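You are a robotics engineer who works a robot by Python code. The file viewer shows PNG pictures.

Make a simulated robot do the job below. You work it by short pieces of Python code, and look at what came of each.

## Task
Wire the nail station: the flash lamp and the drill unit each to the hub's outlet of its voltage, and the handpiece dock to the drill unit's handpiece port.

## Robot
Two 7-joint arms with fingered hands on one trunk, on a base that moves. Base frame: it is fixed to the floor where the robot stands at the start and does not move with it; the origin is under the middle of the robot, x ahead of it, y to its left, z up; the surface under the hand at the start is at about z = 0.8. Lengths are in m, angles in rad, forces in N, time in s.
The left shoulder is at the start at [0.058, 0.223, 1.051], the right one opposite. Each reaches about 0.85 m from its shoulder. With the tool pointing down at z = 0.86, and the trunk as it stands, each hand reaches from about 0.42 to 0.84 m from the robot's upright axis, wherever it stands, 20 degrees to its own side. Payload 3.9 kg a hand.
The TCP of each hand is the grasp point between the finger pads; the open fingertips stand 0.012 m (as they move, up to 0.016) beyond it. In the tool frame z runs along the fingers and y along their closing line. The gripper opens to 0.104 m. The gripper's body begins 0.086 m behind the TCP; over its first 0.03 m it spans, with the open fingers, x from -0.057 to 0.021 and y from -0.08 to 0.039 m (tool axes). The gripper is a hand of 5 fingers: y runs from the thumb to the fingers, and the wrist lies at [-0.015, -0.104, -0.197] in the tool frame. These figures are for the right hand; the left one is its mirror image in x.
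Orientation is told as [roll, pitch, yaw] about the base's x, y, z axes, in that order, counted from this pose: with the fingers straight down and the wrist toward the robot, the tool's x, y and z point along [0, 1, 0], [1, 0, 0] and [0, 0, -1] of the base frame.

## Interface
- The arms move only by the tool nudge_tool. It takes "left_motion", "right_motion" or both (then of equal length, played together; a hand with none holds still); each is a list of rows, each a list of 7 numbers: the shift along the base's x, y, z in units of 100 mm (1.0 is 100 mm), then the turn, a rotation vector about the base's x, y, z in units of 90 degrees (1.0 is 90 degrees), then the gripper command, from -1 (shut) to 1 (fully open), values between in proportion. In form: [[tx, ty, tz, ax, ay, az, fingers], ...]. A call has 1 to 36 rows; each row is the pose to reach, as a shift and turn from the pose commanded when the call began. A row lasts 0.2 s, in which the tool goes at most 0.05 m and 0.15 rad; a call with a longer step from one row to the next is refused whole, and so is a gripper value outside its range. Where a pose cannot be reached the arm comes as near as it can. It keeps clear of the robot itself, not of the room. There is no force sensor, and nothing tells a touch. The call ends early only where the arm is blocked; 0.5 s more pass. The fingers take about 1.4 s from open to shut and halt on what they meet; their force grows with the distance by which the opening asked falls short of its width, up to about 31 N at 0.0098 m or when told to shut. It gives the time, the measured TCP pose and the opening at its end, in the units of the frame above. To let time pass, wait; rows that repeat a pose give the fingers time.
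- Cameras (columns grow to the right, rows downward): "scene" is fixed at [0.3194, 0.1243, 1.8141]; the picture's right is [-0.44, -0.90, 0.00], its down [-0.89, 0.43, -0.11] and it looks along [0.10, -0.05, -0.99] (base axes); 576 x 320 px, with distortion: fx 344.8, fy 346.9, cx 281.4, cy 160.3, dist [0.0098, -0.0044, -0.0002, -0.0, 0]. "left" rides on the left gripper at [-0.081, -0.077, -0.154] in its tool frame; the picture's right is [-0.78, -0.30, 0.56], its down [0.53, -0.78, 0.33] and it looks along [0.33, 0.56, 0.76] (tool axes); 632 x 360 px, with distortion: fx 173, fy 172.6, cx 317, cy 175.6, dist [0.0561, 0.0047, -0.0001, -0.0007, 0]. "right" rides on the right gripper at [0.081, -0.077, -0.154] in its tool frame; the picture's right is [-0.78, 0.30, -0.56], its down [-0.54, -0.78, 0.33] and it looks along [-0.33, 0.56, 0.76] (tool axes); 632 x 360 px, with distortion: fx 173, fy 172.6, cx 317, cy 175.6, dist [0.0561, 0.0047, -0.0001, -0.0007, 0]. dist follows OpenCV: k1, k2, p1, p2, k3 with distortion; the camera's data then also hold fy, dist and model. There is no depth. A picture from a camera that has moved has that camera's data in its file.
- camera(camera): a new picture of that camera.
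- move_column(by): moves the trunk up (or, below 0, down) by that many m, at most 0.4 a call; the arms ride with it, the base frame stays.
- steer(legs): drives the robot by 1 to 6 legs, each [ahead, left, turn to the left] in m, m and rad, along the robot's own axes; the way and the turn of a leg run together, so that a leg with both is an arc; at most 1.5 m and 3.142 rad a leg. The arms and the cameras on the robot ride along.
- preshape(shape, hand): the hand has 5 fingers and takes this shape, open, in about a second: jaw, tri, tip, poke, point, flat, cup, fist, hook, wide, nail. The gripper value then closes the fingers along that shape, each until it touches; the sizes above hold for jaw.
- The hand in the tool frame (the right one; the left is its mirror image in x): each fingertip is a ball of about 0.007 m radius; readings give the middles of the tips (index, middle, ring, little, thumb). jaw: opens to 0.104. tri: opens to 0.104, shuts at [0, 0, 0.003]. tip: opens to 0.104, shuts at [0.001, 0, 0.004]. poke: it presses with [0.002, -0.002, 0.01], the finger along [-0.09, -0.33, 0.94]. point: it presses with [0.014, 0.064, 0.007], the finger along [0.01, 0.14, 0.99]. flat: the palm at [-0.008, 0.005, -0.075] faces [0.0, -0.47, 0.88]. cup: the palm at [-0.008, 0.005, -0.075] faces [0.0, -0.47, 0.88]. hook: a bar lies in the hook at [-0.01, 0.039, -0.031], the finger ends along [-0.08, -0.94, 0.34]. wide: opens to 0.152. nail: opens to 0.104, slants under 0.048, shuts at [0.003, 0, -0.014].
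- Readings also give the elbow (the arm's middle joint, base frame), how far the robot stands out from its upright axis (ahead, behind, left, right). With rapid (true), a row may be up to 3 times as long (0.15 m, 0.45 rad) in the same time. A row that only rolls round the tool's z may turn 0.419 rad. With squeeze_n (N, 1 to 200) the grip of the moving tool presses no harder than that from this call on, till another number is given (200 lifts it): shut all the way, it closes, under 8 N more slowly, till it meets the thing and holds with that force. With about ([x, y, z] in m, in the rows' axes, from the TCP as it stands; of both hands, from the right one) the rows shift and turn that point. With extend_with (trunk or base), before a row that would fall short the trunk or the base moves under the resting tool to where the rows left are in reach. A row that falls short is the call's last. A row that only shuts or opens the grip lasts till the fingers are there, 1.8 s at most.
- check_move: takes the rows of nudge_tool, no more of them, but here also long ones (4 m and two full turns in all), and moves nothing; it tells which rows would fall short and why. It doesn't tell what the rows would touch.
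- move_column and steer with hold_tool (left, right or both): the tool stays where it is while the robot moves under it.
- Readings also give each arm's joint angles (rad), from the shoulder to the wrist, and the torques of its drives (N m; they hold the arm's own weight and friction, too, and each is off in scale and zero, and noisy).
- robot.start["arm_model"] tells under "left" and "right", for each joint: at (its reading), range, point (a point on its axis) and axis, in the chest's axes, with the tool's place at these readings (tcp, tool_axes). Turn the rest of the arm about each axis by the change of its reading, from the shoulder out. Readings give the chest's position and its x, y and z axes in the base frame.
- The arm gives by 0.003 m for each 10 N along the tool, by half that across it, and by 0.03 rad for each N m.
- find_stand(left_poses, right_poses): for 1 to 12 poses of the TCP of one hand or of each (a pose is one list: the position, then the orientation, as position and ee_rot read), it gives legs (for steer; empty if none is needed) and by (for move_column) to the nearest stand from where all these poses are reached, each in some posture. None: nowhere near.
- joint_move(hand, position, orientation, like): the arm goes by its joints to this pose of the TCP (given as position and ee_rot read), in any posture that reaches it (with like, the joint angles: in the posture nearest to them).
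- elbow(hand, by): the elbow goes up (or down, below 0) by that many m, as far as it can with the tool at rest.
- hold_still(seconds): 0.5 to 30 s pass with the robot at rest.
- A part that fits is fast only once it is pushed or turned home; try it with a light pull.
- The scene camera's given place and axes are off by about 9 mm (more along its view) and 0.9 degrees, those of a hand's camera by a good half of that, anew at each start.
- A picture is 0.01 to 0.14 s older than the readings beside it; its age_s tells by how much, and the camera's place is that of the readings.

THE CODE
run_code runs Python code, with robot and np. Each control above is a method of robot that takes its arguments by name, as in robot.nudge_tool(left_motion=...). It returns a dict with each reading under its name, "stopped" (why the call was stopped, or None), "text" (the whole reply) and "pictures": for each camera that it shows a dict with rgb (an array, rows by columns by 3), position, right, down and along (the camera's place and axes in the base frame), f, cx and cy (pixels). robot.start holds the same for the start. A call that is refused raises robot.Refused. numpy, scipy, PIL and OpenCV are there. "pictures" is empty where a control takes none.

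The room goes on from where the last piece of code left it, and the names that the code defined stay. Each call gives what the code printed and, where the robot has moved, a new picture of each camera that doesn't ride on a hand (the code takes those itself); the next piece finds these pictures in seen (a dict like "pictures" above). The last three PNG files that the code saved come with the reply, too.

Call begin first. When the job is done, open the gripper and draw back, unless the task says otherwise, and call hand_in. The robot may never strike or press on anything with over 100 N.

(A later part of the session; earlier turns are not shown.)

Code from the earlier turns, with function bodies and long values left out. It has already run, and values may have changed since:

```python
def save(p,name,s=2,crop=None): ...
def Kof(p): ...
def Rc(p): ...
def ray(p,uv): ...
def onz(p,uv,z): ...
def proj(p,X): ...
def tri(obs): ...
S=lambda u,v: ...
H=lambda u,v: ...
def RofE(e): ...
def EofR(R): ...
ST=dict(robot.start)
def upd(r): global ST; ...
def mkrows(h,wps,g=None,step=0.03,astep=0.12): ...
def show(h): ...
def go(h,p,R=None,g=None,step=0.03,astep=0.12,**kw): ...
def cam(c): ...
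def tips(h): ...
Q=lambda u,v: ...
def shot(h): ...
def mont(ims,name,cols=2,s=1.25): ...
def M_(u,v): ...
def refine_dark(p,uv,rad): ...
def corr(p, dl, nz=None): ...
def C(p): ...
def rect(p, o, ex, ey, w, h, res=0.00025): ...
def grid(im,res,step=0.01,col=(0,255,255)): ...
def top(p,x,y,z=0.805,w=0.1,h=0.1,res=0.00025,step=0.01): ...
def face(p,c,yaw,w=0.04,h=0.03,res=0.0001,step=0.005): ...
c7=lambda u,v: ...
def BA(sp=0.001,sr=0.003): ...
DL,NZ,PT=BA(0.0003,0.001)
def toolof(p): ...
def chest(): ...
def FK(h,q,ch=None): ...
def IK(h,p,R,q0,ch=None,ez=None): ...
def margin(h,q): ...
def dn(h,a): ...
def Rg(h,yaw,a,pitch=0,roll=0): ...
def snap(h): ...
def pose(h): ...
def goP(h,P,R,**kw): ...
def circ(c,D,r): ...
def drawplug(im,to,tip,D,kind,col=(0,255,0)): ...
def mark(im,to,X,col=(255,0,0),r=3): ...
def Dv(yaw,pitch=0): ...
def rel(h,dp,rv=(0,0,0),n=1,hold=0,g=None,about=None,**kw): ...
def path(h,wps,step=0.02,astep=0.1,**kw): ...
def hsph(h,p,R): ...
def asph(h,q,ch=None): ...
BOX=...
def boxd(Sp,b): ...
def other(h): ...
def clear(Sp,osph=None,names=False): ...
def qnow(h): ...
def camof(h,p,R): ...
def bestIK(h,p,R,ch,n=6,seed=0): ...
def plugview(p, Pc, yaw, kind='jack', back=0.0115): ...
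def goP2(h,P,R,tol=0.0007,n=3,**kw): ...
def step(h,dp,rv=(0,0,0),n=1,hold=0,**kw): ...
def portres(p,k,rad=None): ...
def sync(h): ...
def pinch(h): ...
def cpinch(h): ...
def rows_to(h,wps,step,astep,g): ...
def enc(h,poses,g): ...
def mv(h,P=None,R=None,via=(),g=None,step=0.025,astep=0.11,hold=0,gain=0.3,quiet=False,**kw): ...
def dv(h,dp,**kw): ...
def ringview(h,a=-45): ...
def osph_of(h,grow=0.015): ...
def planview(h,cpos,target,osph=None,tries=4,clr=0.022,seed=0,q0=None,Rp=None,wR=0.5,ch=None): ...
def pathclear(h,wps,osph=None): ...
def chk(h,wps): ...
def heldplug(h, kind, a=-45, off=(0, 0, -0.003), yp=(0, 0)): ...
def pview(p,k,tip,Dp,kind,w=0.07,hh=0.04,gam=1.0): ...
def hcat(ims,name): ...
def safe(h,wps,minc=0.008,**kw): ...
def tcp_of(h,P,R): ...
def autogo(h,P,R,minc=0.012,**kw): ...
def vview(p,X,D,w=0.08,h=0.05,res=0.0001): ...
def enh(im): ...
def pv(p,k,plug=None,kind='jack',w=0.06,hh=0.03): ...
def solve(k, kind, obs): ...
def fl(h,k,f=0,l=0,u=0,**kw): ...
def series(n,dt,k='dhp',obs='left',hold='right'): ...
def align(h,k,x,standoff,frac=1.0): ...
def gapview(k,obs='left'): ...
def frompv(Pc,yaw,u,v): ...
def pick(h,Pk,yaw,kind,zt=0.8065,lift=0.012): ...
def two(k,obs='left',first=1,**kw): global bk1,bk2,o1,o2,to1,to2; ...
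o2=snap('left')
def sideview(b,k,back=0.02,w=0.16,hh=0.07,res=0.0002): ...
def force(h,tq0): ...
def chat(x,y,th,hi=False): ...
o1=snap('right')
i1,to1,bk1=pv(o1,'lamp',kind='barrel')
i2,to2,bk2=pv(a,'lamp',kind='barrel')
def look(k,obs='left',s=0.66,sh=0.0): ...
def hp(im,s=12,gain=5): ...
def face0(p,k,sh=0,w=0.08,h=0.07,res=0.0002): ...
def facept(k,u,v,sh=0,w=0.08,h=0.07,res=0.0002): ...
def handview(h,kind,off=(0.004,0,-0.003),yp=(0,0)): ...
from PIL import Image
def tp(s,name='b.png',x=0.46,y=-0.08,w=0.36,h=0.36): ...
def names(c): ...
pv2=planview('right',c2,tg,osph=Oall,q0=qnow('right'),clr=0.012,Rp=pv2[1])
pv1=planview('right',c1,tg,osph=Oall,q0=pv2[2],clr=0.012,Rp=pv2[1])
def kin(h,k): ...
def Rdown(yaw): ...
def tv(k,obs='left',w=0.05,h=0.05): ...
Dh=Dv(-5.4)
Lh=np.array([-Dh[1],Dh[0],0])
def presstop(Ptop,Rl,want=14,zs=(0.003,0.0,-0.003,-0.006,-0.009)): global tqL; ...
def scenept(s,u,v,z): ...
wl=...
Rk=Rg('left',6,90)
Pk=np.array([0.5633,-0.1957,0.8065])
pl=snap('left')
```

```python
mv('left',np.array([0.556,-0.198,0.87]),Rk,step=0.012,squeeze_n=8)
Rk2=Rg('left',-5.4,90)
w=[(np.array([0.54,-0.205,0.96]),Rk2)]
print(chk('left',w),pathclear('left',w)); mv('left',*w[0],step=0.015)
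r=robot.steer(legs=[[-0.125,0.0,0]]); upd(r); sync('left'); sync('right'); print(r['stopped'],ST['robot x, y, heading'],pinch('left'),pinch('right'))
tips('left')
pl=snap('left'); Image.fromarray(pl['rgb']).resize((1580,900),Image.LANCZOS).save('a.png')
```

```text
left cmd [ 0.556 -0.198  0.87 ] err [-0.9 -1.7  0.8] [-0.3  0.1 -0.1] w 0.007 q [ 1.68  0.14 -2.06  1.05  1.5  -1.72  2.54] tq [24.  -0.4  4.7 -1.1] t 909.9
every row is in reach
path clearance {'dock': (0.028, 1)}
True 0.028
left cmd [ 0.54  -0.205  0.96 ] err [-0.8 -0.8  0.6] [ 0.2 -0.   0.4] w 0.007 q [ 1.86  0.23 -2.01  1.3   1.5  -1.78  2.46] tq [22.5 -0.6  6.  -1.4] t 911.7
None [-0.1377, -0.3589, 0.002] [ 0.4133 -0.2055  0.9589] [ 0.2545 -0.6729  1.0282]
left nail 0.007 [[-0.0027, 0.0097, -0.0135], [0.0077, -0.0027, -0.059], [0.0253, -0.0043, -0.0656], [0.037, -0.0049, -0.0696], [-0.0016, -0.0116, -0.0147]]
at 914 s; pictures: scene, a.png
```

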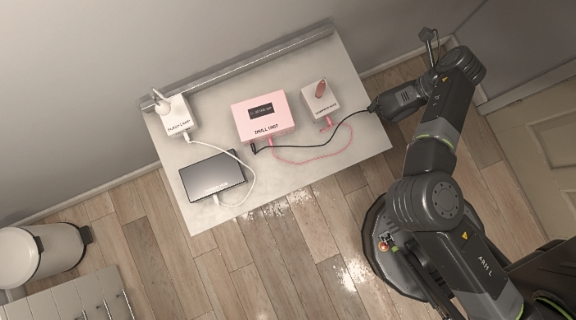

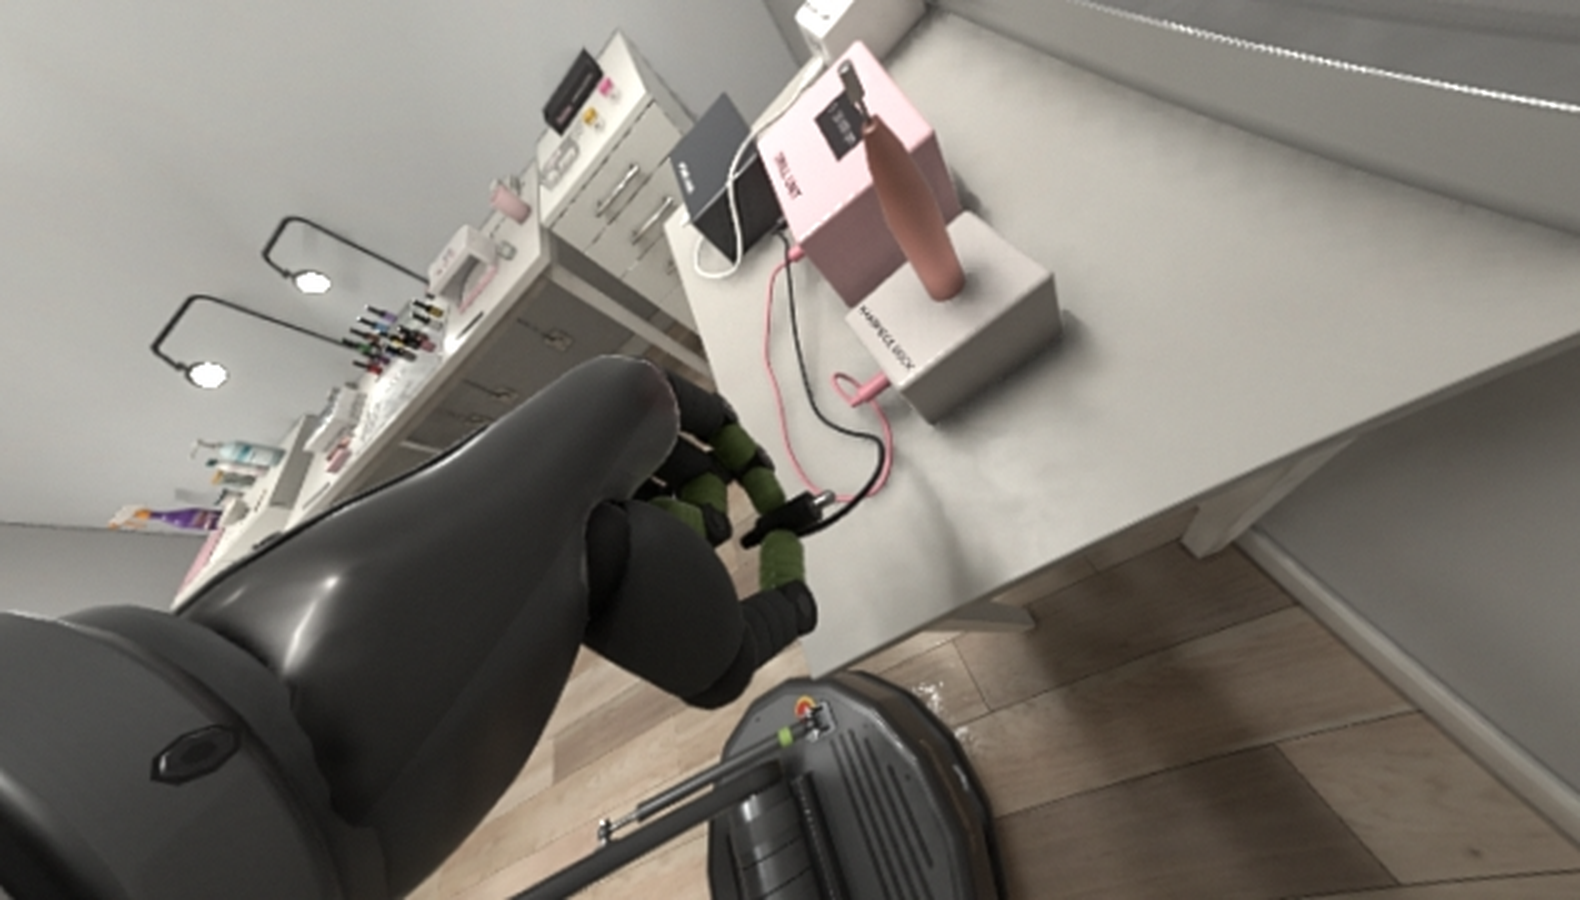

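```python
w=[(np.array([0.395,-0.04,1.0]),Rk2)]
print(chk('left',w),pathclear('left',w)); mv('left',*w[0],step=0.02)
r=robot.steer(legs=[[0.0,0.15,0]]); upd(r); sync('left'); sync('right'); print(r['stopped'],ST['robot x, y, heading'],pinch('left'),pinch('right'))
tips('left')
pl=snap('left'); Image.fromarray(pl['rgb']).resize((1580,900),Image.LANCZOS).save('a.png')
```

```text
every row is in reach
path clearance {}
True 0.03
left cmd [ 0.395 -0.04   1.   ] err [-2.5 -0.3  0.7] [ 0.  -0.   0.4] w 0.007 q [ 2.    0.66 -2.07  1.54  1.39 -1.74  2.26] tq [20.8 -1.9  6.4 -1. ] t 915.9
None [-0.1355, -0.2108, 0.004] [0.3933 0.1107 1.0011] [ 0.2526 -0.5202  1.0309]
left nail 0.007 [[-0.0027, 0.0097, -0.0135], [0.0077, -0.0027, -0.059], [0.0253, -0.0043, -0.0656], [0.037, -0.0049, -0.0696], [-0.0016, -0.0116, -0.0147]]
at 918 s; pictures: scene, a.png
```

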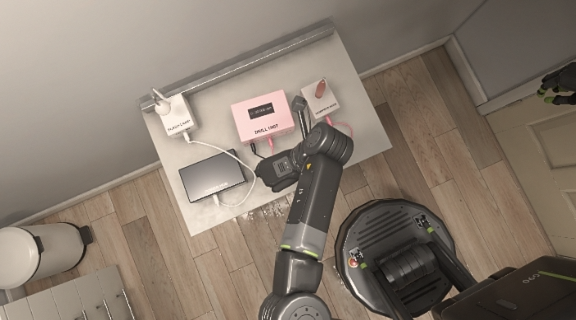

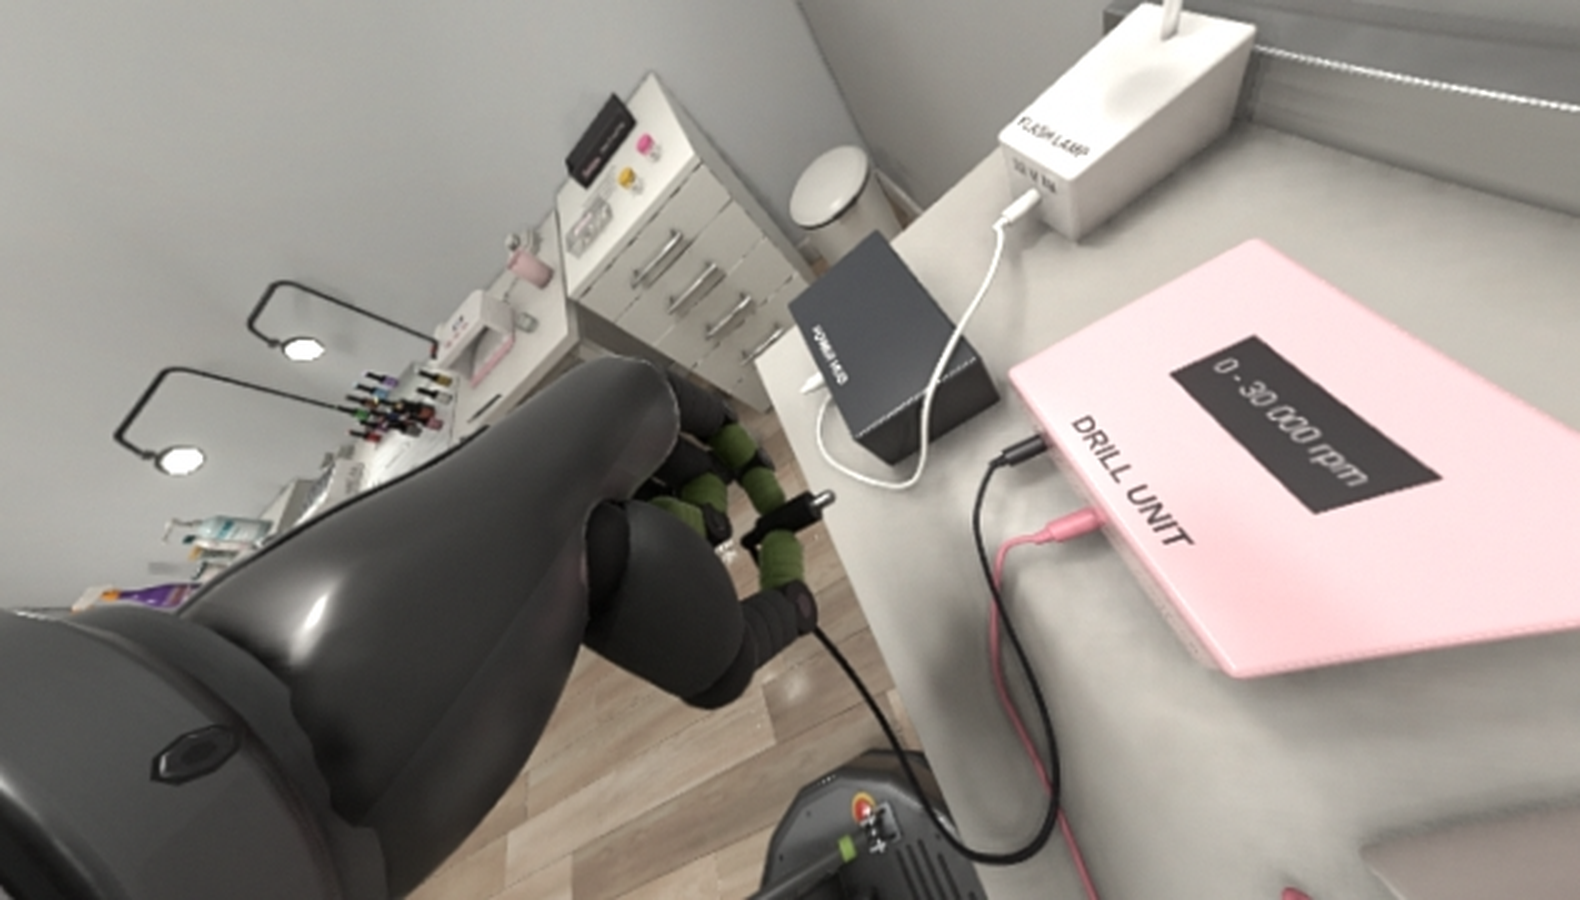

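```python
r=robot.steer(legs=[[0.0,0.155,0]]); upd(r); sync('left'); sync('right'); print(r['stopped'],ST['robot x, y, heading'],pinch('left'),pinch('right'))
Pst=PT['h24']-Dh*0.040+[0,0,0.004]; print(Pst)
BOX['plugW']=([0.400,0.301,0.829],[0.018,0.006,0.006],-5.4)
BOX['hub']=([0.4655,0.2752,0.835],[0.05,0.081,0.036],-5.4)
for ro in (0,6,12):
    Rr=Rg('left',-5.4,90,roll=ro)
    w=[(Pst+[0,-0.003,0.06],Rr),(Pst,Rr),(Pst+Dh*0.02,Rr)]
    print(ro,chk('left',w)); pathclear('left',w)
pl=snap('left'); Image.fromarray(pl['rgb']).resize((1580,900),Image.LANCZOS).save('a.png')
```

```text
None [-0.1407, -0.0594, 0.013] [0.3933 0.2643 1.0024] [ 0.2529 -0.3686  1.0289]
[0.374  0.2642 0.833 ]
every row is in reach
0 True
path clearance {'hub': (0.003, 4), 'wcord': (0.006, 2), 'plugW': (-0.009, 1), 'table': (0.008, 0)}
every row is in reach
6 True
path clearance {'hub': (0.003, 2), 'wcord': (0.004, 2), 'plugW': (-0.006, 1), 'table': (0.008, 0)}
every row is in reach
12 True
path clearance {'hub': (0.003, 2), 'wcord': (-0.001, 5), 'plugW': (-0.003, 1), 'table': (0.009, 0)}
at 920 s; pictures: scene, a.png
```

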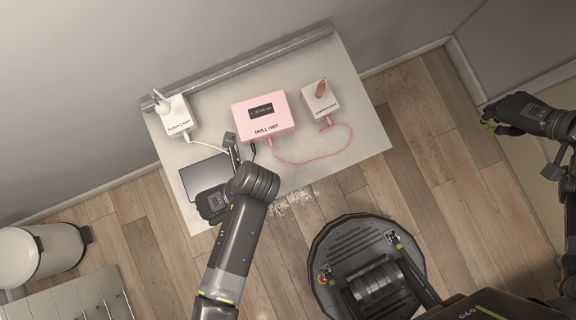

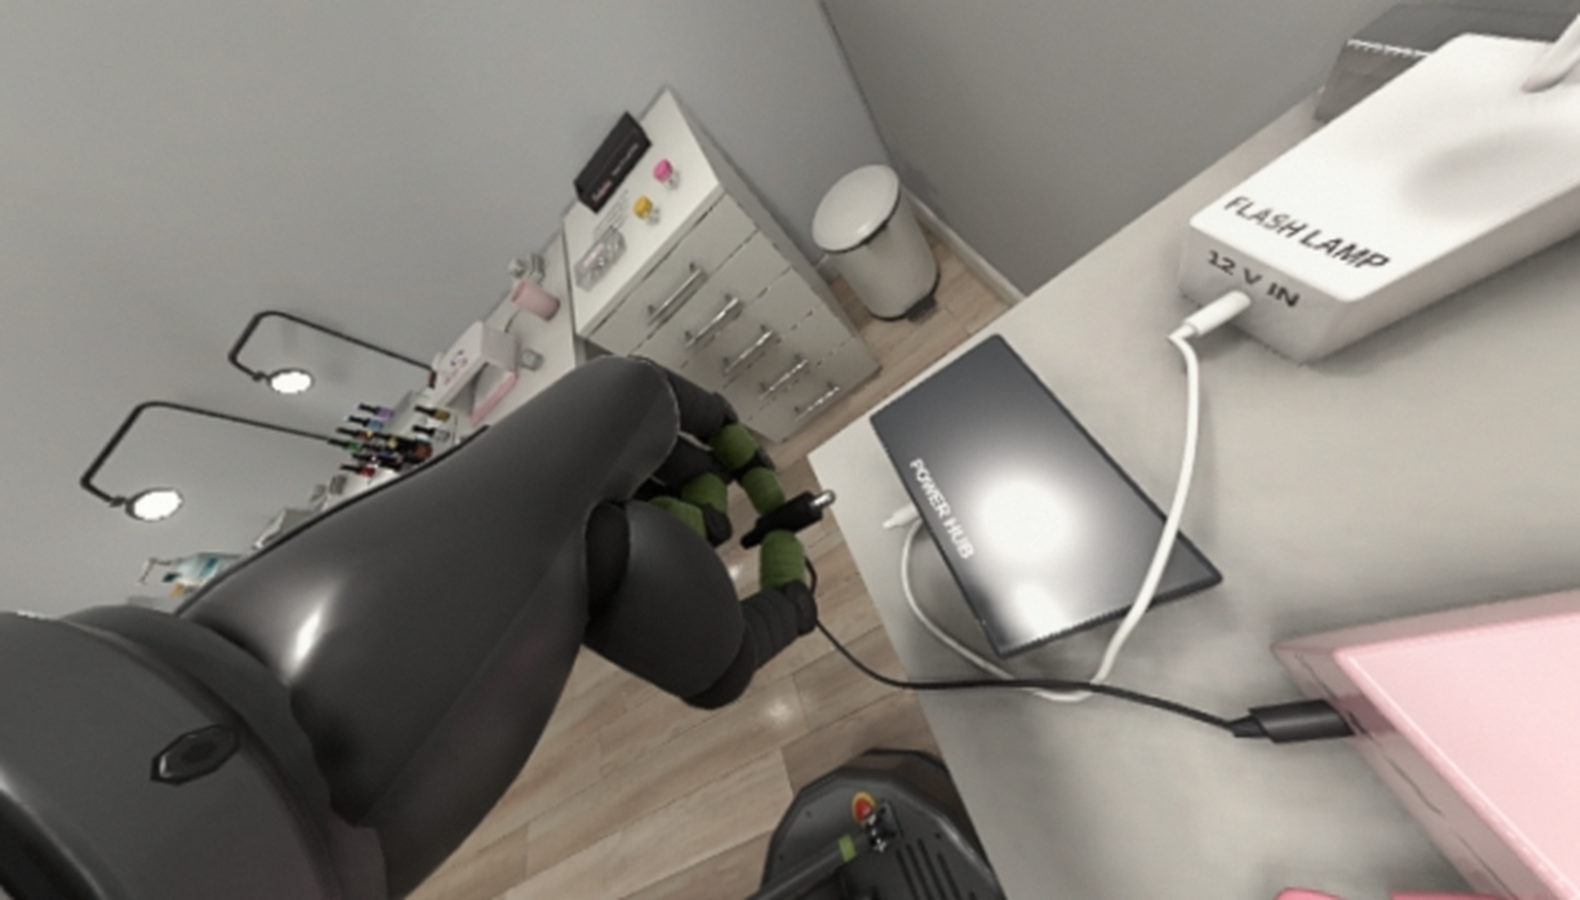

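```python
Rd=Rg('left',-5.4,90,roll=8)
mv('left',Pst+[-0.005,-0.003,0.09],Rd,step=0.015)
mv('left',Pst+[0,-0.003,0.03],Rd,step=0.012)
So=osph_of('left'); So2=So.copy(); So2[:,2]-=0.03; So2[:,1]+=0.003; So3=So2.copy(); So3[:,:3]+=Dh*0.024
Oall=np.vstack([So,So2,So3])
tg=PT['h24']+Dh*0.012+[0,0,-0.008]
c1=PT['h24']-Dh*0.06-Lh*0.165+[0,0,0.09]
c2=PT['h24']-Dh*0.06-Lh*0.13+[0,0,0.03]
old1,old2=pv1,pv2
pv2=planview('right',c2,tg,osph=Oall,q0=old2[2],clr=0.014,Rp=old2[1])
pv1=planview('right',c1,tg,osph=Oall,q0=pv2[2],clr=0.014,Rp=pv2[1])
wps=[(np.array([0.19,0.04,0.97]),pv1[1]),(pv1[0]+[-0.03,-0.075,0.016],pv1[1]),pv1[:2],pv2[:2]]
print(chk('right',wps)); print(pathclear('right',wps,osph_of('left')))
s=cam('scene'); tp(s,x=0.42,y=0.16,w=0.44,h=0.32)
```

```text
left cmd [0.369  0.2612 0.923 ] err [ 0.4 -0.5 -1.1] [0.1 0.  0. ] w 0.0067 q [ 1.87  0.6  -2.17  1.63  1.26 -1.72  2.47] tq [20.  -1.   6.  -0.4] t 921.9
left cmd [0.374  0.2612 0.863 ] err [ 0.7 -0.7  0.2] [0.1 0.2 0. ] w 0.0069 q [ 1.74  0.56 -2.19  1.54  1.2  -1.64  2.51] tq [21.2 -0.7  5.6 -0.1] t 923.3
view cost 0.251 q [ 0.97 -0.2  -1.56  0.95  2.51 -0.37  1.72] tcp [0.2612 0.2942 0.867 ] e [-151.   64.  116.] cam [0.3417 0.1246 0.8623] clear {'other': (0.014, 2)}
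view cost 0.083 q [ 1.19 -0.06 -1.7   1.25  2.31 -0.31  2.32] tcp [0.2521 0.262  0.9048] e [-126.   64.  140.] cam [0.3375 0.0948 0.9083] clear {'other': (0.014, 8)}
every row is in reach
True
path clearance {'other': (0.015, 2)}
0.015
at 923 s; pictures: scene, b.png
```

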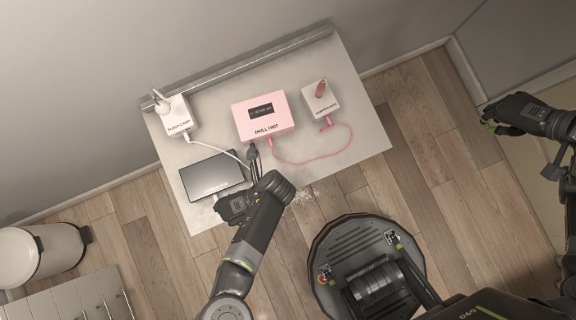

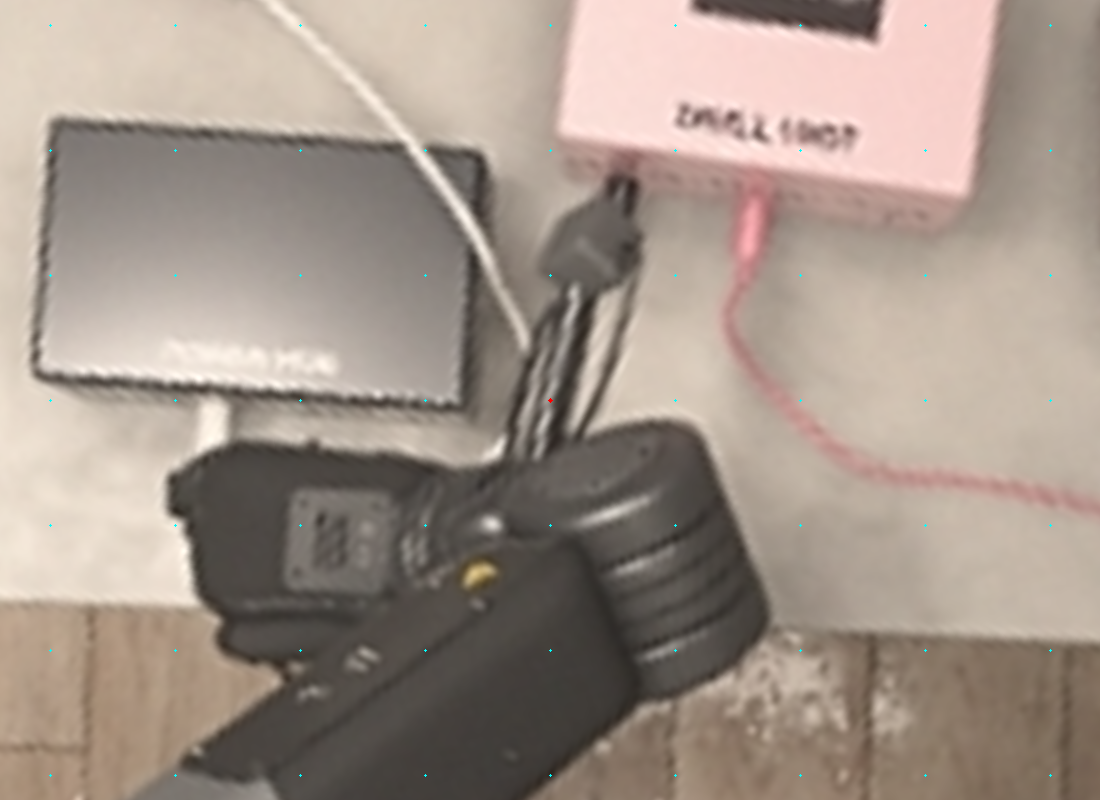

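```python
mv('right',*wps[0],step=0.035)
pr=snap('right'); Image.fromarray(np.rot90(pr['rgb'],2)).resize((1580,900),Image.LANCZOS).save('a.png')
```

```text
right cmd [0.19 0.04 0.97] err [-0.1 -0.4  0.9] [-0.2  0.  -0.1] w 0.0064 q [ 0.51  0.46 -0.78  2.11  1.45 -1.02  2.84] tq [7.4 0.7 4.4 5.6] t 929.4
at 929 s; pictures: scene, a.png
```

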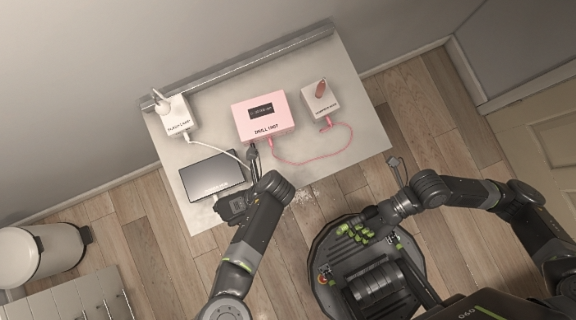

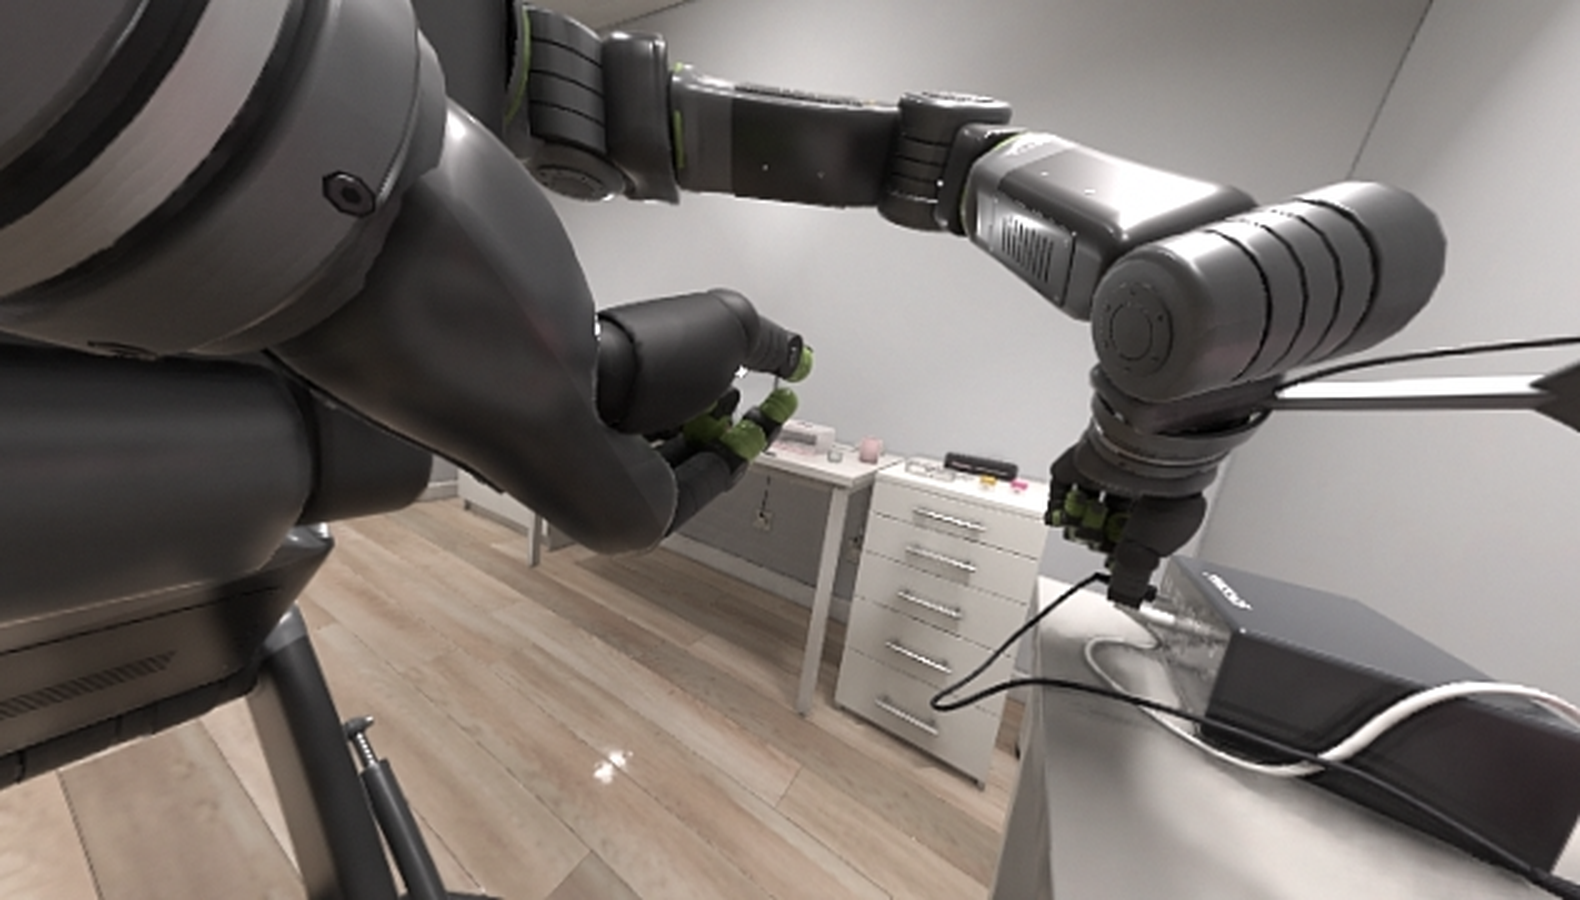

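```python
r=robot.elbow(hand='right',by=0.08); upd(r); sync('right'); show('right')
print(chk('right',wps[1:]), pathclear('right',wps[1:],osph_of('left')))
mv('right',*wps[1],step=0.025); mv('right',*wps[2],step=0.015)
tq0=np.array(ST['left_joint torques'])
mv('left',Pst+[0,-0.001,0.012],Rd,step=0.008); tips('left')
mv('left',Pst,Rd,step=0.005); print(force('left',tq0))
two('h24','right',1,kind='barrel')
Image.fromarray(np.rot90(o2['rgb'],2)).resize((1580,900),Image.LANCZOS).save('b.png')
```

```text
right p [0.1871 0.0377 0.9695] e [-2.195  1.12   2.444] w 0.0064 q [0.834, 0.649, -1.178, 2.112, 1.616, -0.658, 2.855] elb [0.0875, -0.4652, 0.9748] t 930.5
every row is in reach
path clearance {'other': (0.015, 2)}
True 0.015
right cmd [0.2227 0.1902 0.9221] err [-0.4  0.5 -1.8] [-0.3 -0.   0.1] w 0.0064 q [ 0.87  0.18 -1.3   1.65  1.48 -0.6   2.84] tq [11.4 -3.3  5.8  5.6] t 932.5
right cmd [0.2527 0.2652 0.9061] err [ 0.7  0.1 -0.1] [ 0.3 -0.1  0.2] w 0.0064 q [ 0.93 -0.06 -1.34  1.28  1.69 -0.55  2.61] tq [12.3 -5.1  5.7  5.5] t 934.2
left cmd [0.374  0.2632 0.845 ] err [0.9 1.  0.8] [-0.1  0.1  0.1] w 0.0069 q [ 1.7   0.56 -2.19  1.52  1.18 -1.62  2.52] tq [21.5 -1.1  5.8 -0.2] t 935.9
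left nail 0.0069 [[-0.0027, 0.0097, -0.0135], [0.0077, -0.0027, -0.059], [0.0253, -0.0043, -0.0656], [0.037, -0.0049, -0.0696], [-0.0016, -0.0116, -0.0147]]
left cmd [0.374  0.2642 0.833 ] err [-1.5 -0.3 -0.1] [-0.1  0.2  0.1] w 0.0069 q [ 1.66  0.56 -2.16  1.51  1.14 -1.62  2.52] tq [20.2 -0.8  5.2  0.2] t 936.8
[-0.6  0.5 -1. ]
via [0. 0. 0.] 0 clear 0.024
port expected [[638. 187.]] [[633. 187.]]
left nail 0.0069 [[-0.0027, 0.0097, -0.0135], [0.0077, -0.0027, -0.059], [0.0253, -0.0043, -0.0656], [0.037, -0.0049, -0.0696], [-0.0016, -0.0116, -0.0147]]
at 938 s; pictures: scene, a.png, b.png
```

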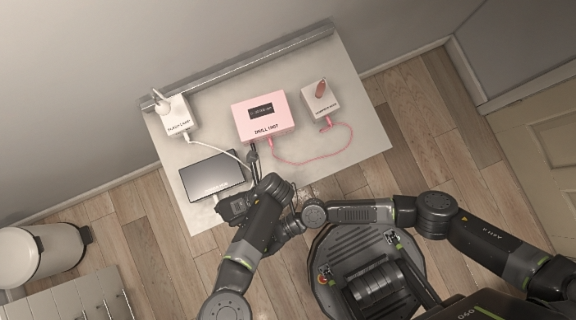

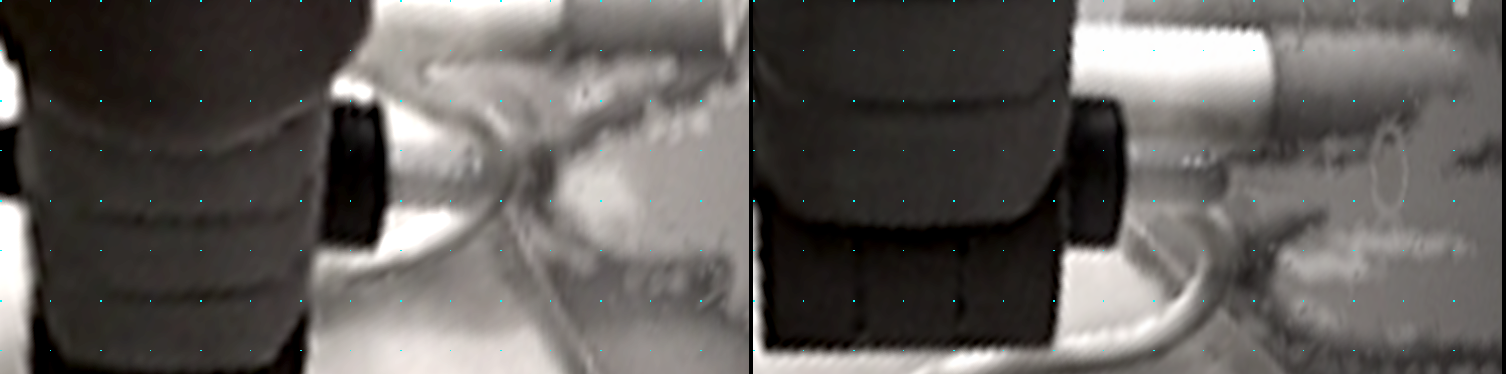

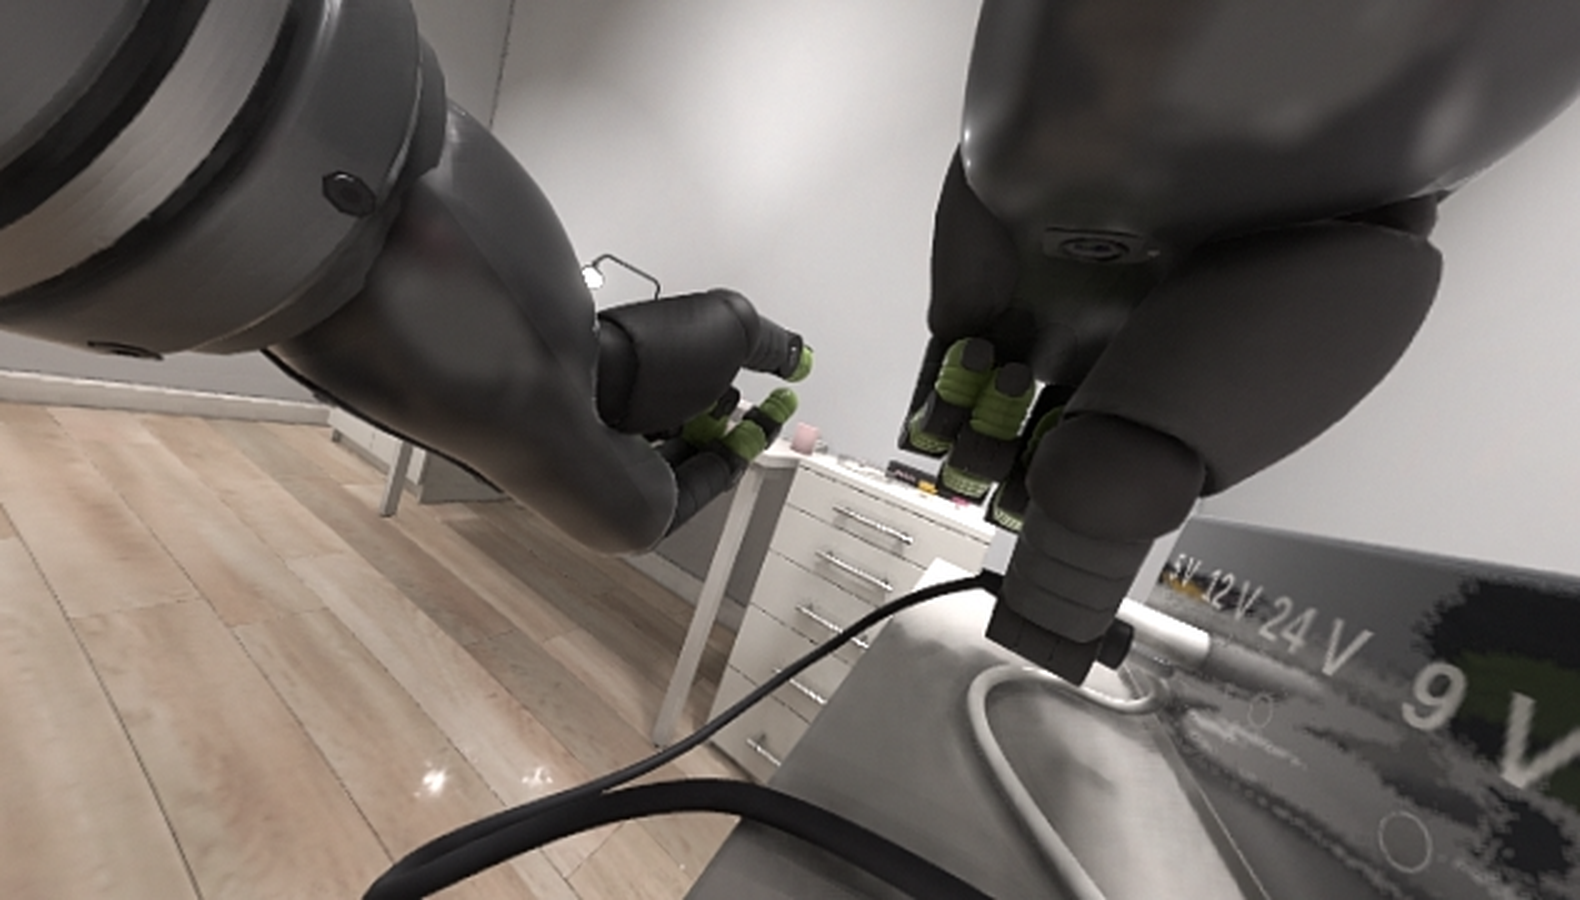

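```python
kin('left','h24')
x=solve('h24','barrel',[(o1,bk1,(640,178),(490,176),(380,175),None),(o2,bk2,(636,168),(476,176),(368,174),None)])
fl('left','h24',10.0,0.0,0.5)
kin('left','h24')
two('h24','right',2,kind='barrel')
```

```text
tips mid f/l/u mm [-43.2  -0.1   3.4]
tip fwd/left/up mm [-11.92   4.4   -1.72] yaw,pitch [ 5.7 -2.5] res 0.46
left cmd [0.3836 0.2632 0.8335] err [-1.1 -1.1  0. ] [-0.1  0.1 -0.1] w 0.0069 q [ 1.65  0.54 -2.15  1.46  1.15 -1.62  2.5 ] tq [20.7 -1.2  5.6 -0.3] t 939.1
tips mid f/l/u mm [-32.9  -0.5   4.8]
via [0. 0. 0.] 0 clear 0.029
port expected [[638. 187.]] [[632. 187.]]
left nail 0.0069 [[-0.0027, 0.0097, -0.0135], [0.0077, -0.0027, -0.059], [0.0253, -0.0043, -0.0656], [0.037, -0.0049, -0.0696], [-0.0016, -0.0116, -0.0147]]
at 941 s; pictures: scene, a.png
```

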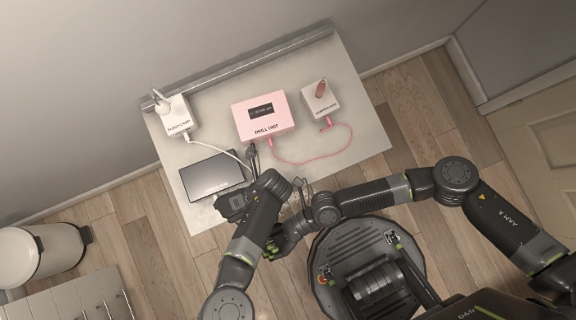

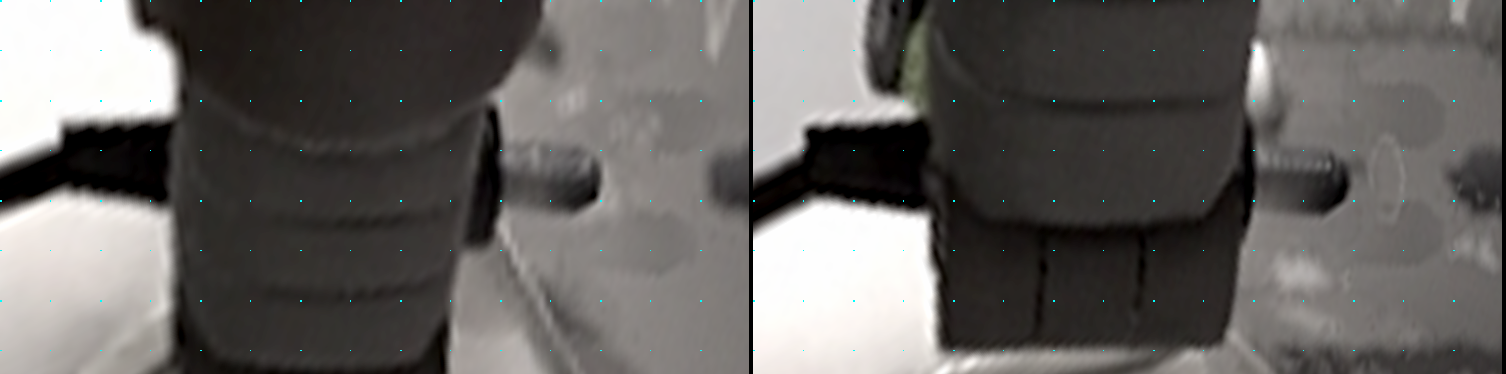

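```python
align('left','h24',np.array([-4.0,-2.1,0.2,0,-2.0]),1.5)
kin('left','h24')
two('h24','right',1,kind='barrel')
```

```text
left cmd [0.3862 0.265  0.8324] err [-1.7 -0.8  0.2] [ 0.  -0.2  0. ] w 0.0069 q [ 1.65  0.55 -2.16  1.48  1.12 -1.6   2.53] tq [20.6 -1.1  5.6 -0.2] t 941.4
tips mid f/l/u mm [-30.1   2.    3.4]
via [0. 0. 0.] 0 clear 0.033
port expected [[638. 187.]] [[631. 187.]]
left nail 0.0069 [[-0.0027, 0.0097, -0.0135], [0.0077, -0.0027, -0.059], [0.0253, -0.0043, -0.0656], [0.037, -0.0049, -0.0696], [-0.0016, -0.0116, -0.0147]]
at 942 s; pictures: scene, a.png
```

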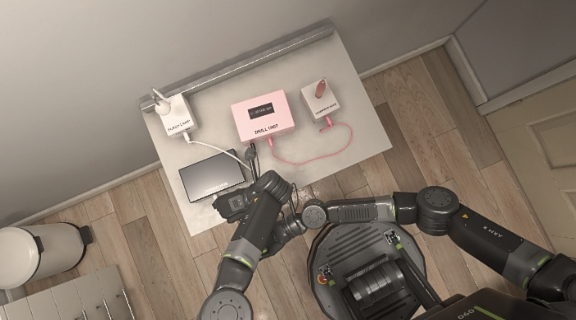

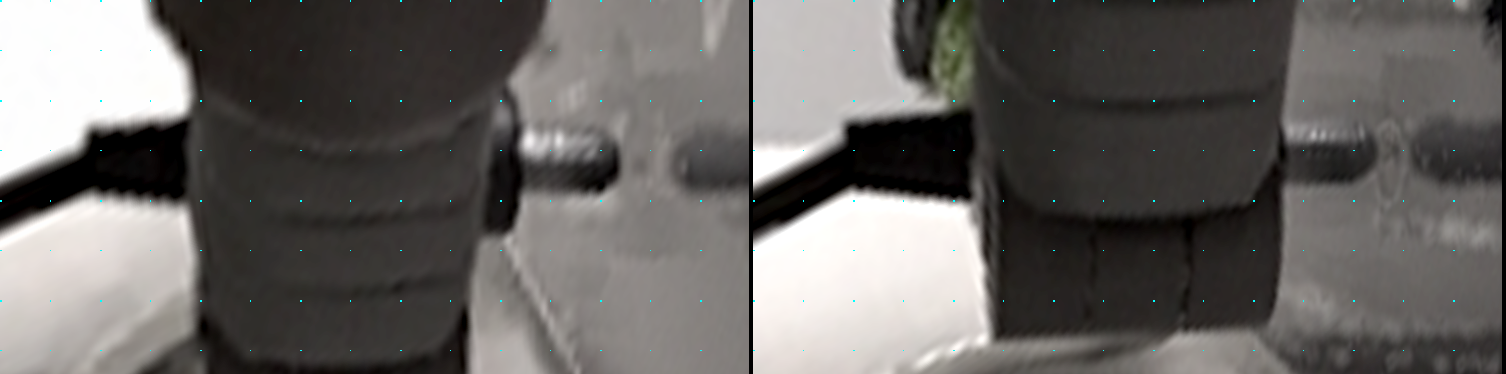

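```python
ims=[]
tq0=np.array(ST['left_joint torques'])
fl('left','h24',0.5,0.1,-1.0); ims.append(look('h24','right')); print(force('left',tq0))
fl('left','h24',2.5,0,0); ims.append(look('h24','right')); print(force('left',tq0))
fl('left','h24',2.0,0,0); ims.append(look('h24','right')); print(force('left',tq0))
kin('left','h24')
mont(ims,'a.png')
```

```text
left cmd [0.3867 0.2651 0.8314] err [ 0.   0.5 -0.1] [ 0.  -0.2 -0.1] w 0.0069 q [ 1.65  0.55 -2.16  1.48  1.12 -1.6   2.53] tq [20.8 -0.3  5.5 -0.3] t 942.9
[-0.1  0.6 -0.3]
left cmd [0.3892 0.2649 0.8314] err [-0.9  0.6  0.4] [ 0.1 -0.2 -0.1] w 0.0068 q [ 1.65  0.55 -2.15  1.46  1.12 -1.6   2.52] tq [22.  -1.1  6.2 -0.7] t 943.5
[ 2.1 -0.2  0.6]
left cmd [0.3912 0.2647 0.8314] err [-0.6  1.5 -0.1] [ 0.  -0.3  0.1] w 0.0068 q [ 1.64  0.54 -2.15  1.45  1.12 -1.6   2.52] tq [21.6 -0.8  6.  -1.3] t 944.1
[ 5.3  0.9 -2.2]
tips mid f/l/u mm [-24.    3.7   2.5]
at 944 s; pictures: scene, a.png
```

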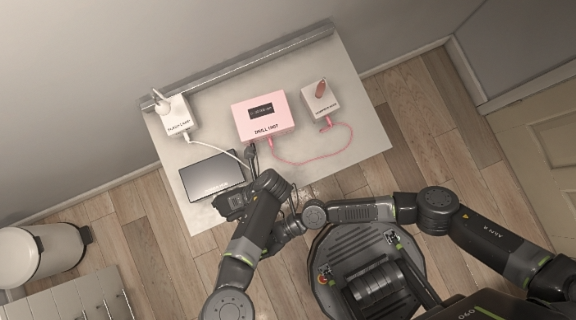

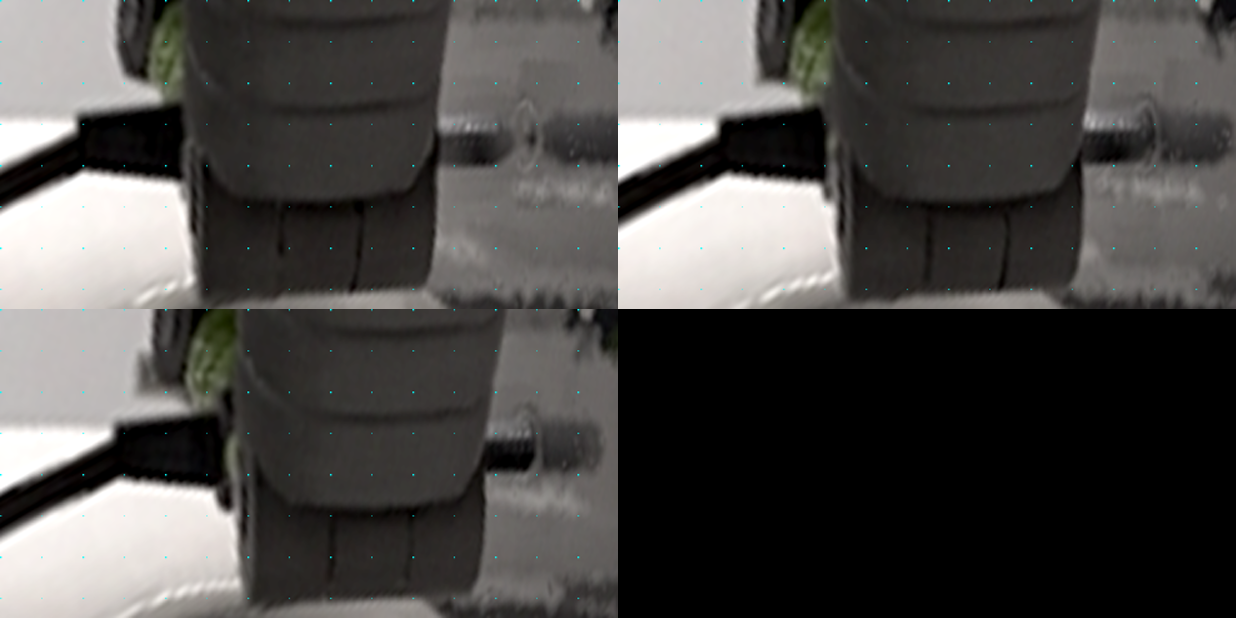

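```python
ims=[]
mv('left',hold=3,squeeze_n=22,gain=0); tips('left'); ims.append(look('h24','right'))
fl('left','h24',2.5,0.5,0.3,gain=0); ims.append(look('h24','right')); print(force('left',tq0))
fl('left','h24',2.0,0,0,gain=0); ims.append(look('h24','right')); print(force('left',tq0))
kin('left','h24'); tips('left')
mont(ims,'a.png')
```

```text
left cmd [0.3912 0.2647 0.8314] err [ 0.  -0.2  0. ] [-0.1 -0.3 -0.1] w 0.0061 q [ 1.64  0.54 -2.15  1.45  1.12 -1.59  2.52] tq [21.9 -0.2  5.1 -0.5] t 944.9
left nail 0.0061 [[-0.0046, 0.0092, -0.0136], [0.0077, -0.0027, -0.059], [0.0253, -0.0043, -0.0656], [0.037, -0.0049, -0.0696], [-0.0018, -0.012, -0.0159]]
left cmd [0.3938 0.2649 0.8317] err [-1.1  1.5  0.1] [-0.1 -0.3 -0.1] w 0.0061 q [ 1.64  0.54 -2.15  1.44  1.12 -1.59  2.51] tq [23.  -0.6  6.1 -1.3] t 945.5
[3.9 1.1 1.4]
left cmd [0.3957 0.2648 0.8317] err [-2.7  1.6 -0. ] [-0.  -0.3 -0. ] w 0.006 q [ 1.64  0.54 -2.15  1.44  1.12 -1.59  2.51] tq [22.2 -1.   6.2 -1.9] t 946.0
[ 7.8  1.2 -2.5]
tips mid f/l/u mm [-23.1   2.8   2.9]
left nail 0.006 [[-0.0046, 0.0092, -0.0136], [0.0083, -0.0031, -0.0588], [0.0253, -0.0043, -0.0656], [0.037, -0.0049, -0.0696], [-0.0018, -0.012, -0.0159]]
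at 946 s; pictures: scene, a.png
```

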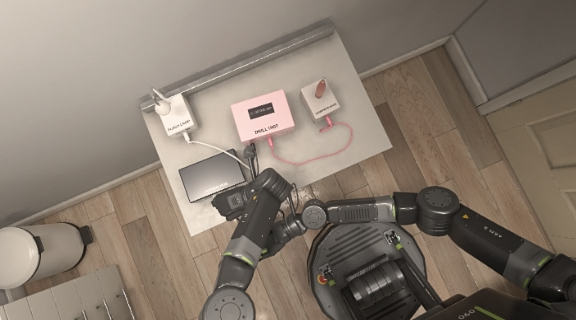

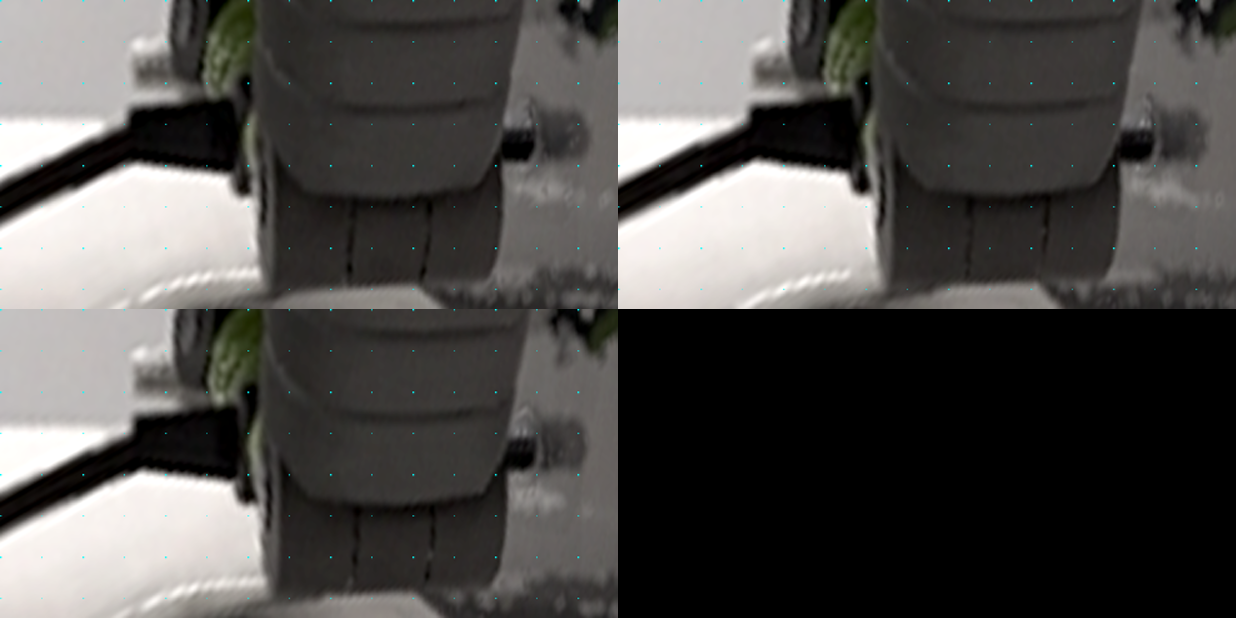

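```python
ims=[]
for (f_,l_,u_) in [(2.0,0,0.8),(1.5,-0.8,0),(1.5,0,-0.6),(1.5,1.0,0)]:
    fl('left','h24',f_,l_,u_,gain=0); ims.append(look('h24','right')); print(force('left',tq0))
kin('left','h24'); tips('left')
mont(ims,'a.png')
```

```text
left cmd [0.3977 0.2646 0.8325] err [-3.3  0.7  0.4] [-0.  -0.3  0.1] w 0.006 q [ 1.64  0.53 -2.15  1.43  1.12 -1.59  2.5 ] tq [24.6 -1.3  7.3 -1.8] t 946.6
[8.9 0.3 1.3]
left cmd [0.3992 0.2636 0.8325] err [-2.6  0.5  0.5] [ 0.1 -0.2  0. ] w 0.006 q [ 1.64  0.53 -2.15  1.42  1.12 -1.59  2.5 ] tq [24.1 -1.5  7.6 -1.8] t 947.4
[ 9.7 -0.1  0. ]
left cmd [0.4006 0.2635 0.8319] err [-4.  -0.1 -0.4] [ 0.1 -0.2 -0. ] w 0.006 q [ 1.64  0.52 -2.15  1.41  1.12 -1.59  2.49] tq [24.2 -1.9  8.1 -2.1] t 948.0
[12.  -0.6 -1. ]
left cmd [0.4022 0.2643 0.8319] err [-5. -0.  1.] [ 0.  -0.2 -0.1] w 0.006 q [ 1.64  0.52 -2.14  1.41  1.12 -1.59  2.49] tq [24.7 -0.9  7.4 -2.6] t 948.4
[12.5  1.4 -0.7]
tips mid f/l/u mm [-17.2   3.2   2.9]
left nail 0.006 [[-0.0046, 0.0092, -0.0136], [0.0083, -0.0031, -0.0588], [0.0253, -0.0043, -0.0656], [0.037, -0.0049, -0.0696], [-0.0009, -0.0106, -0.0158]]
at 948 s; pictures: scene, a.png
```

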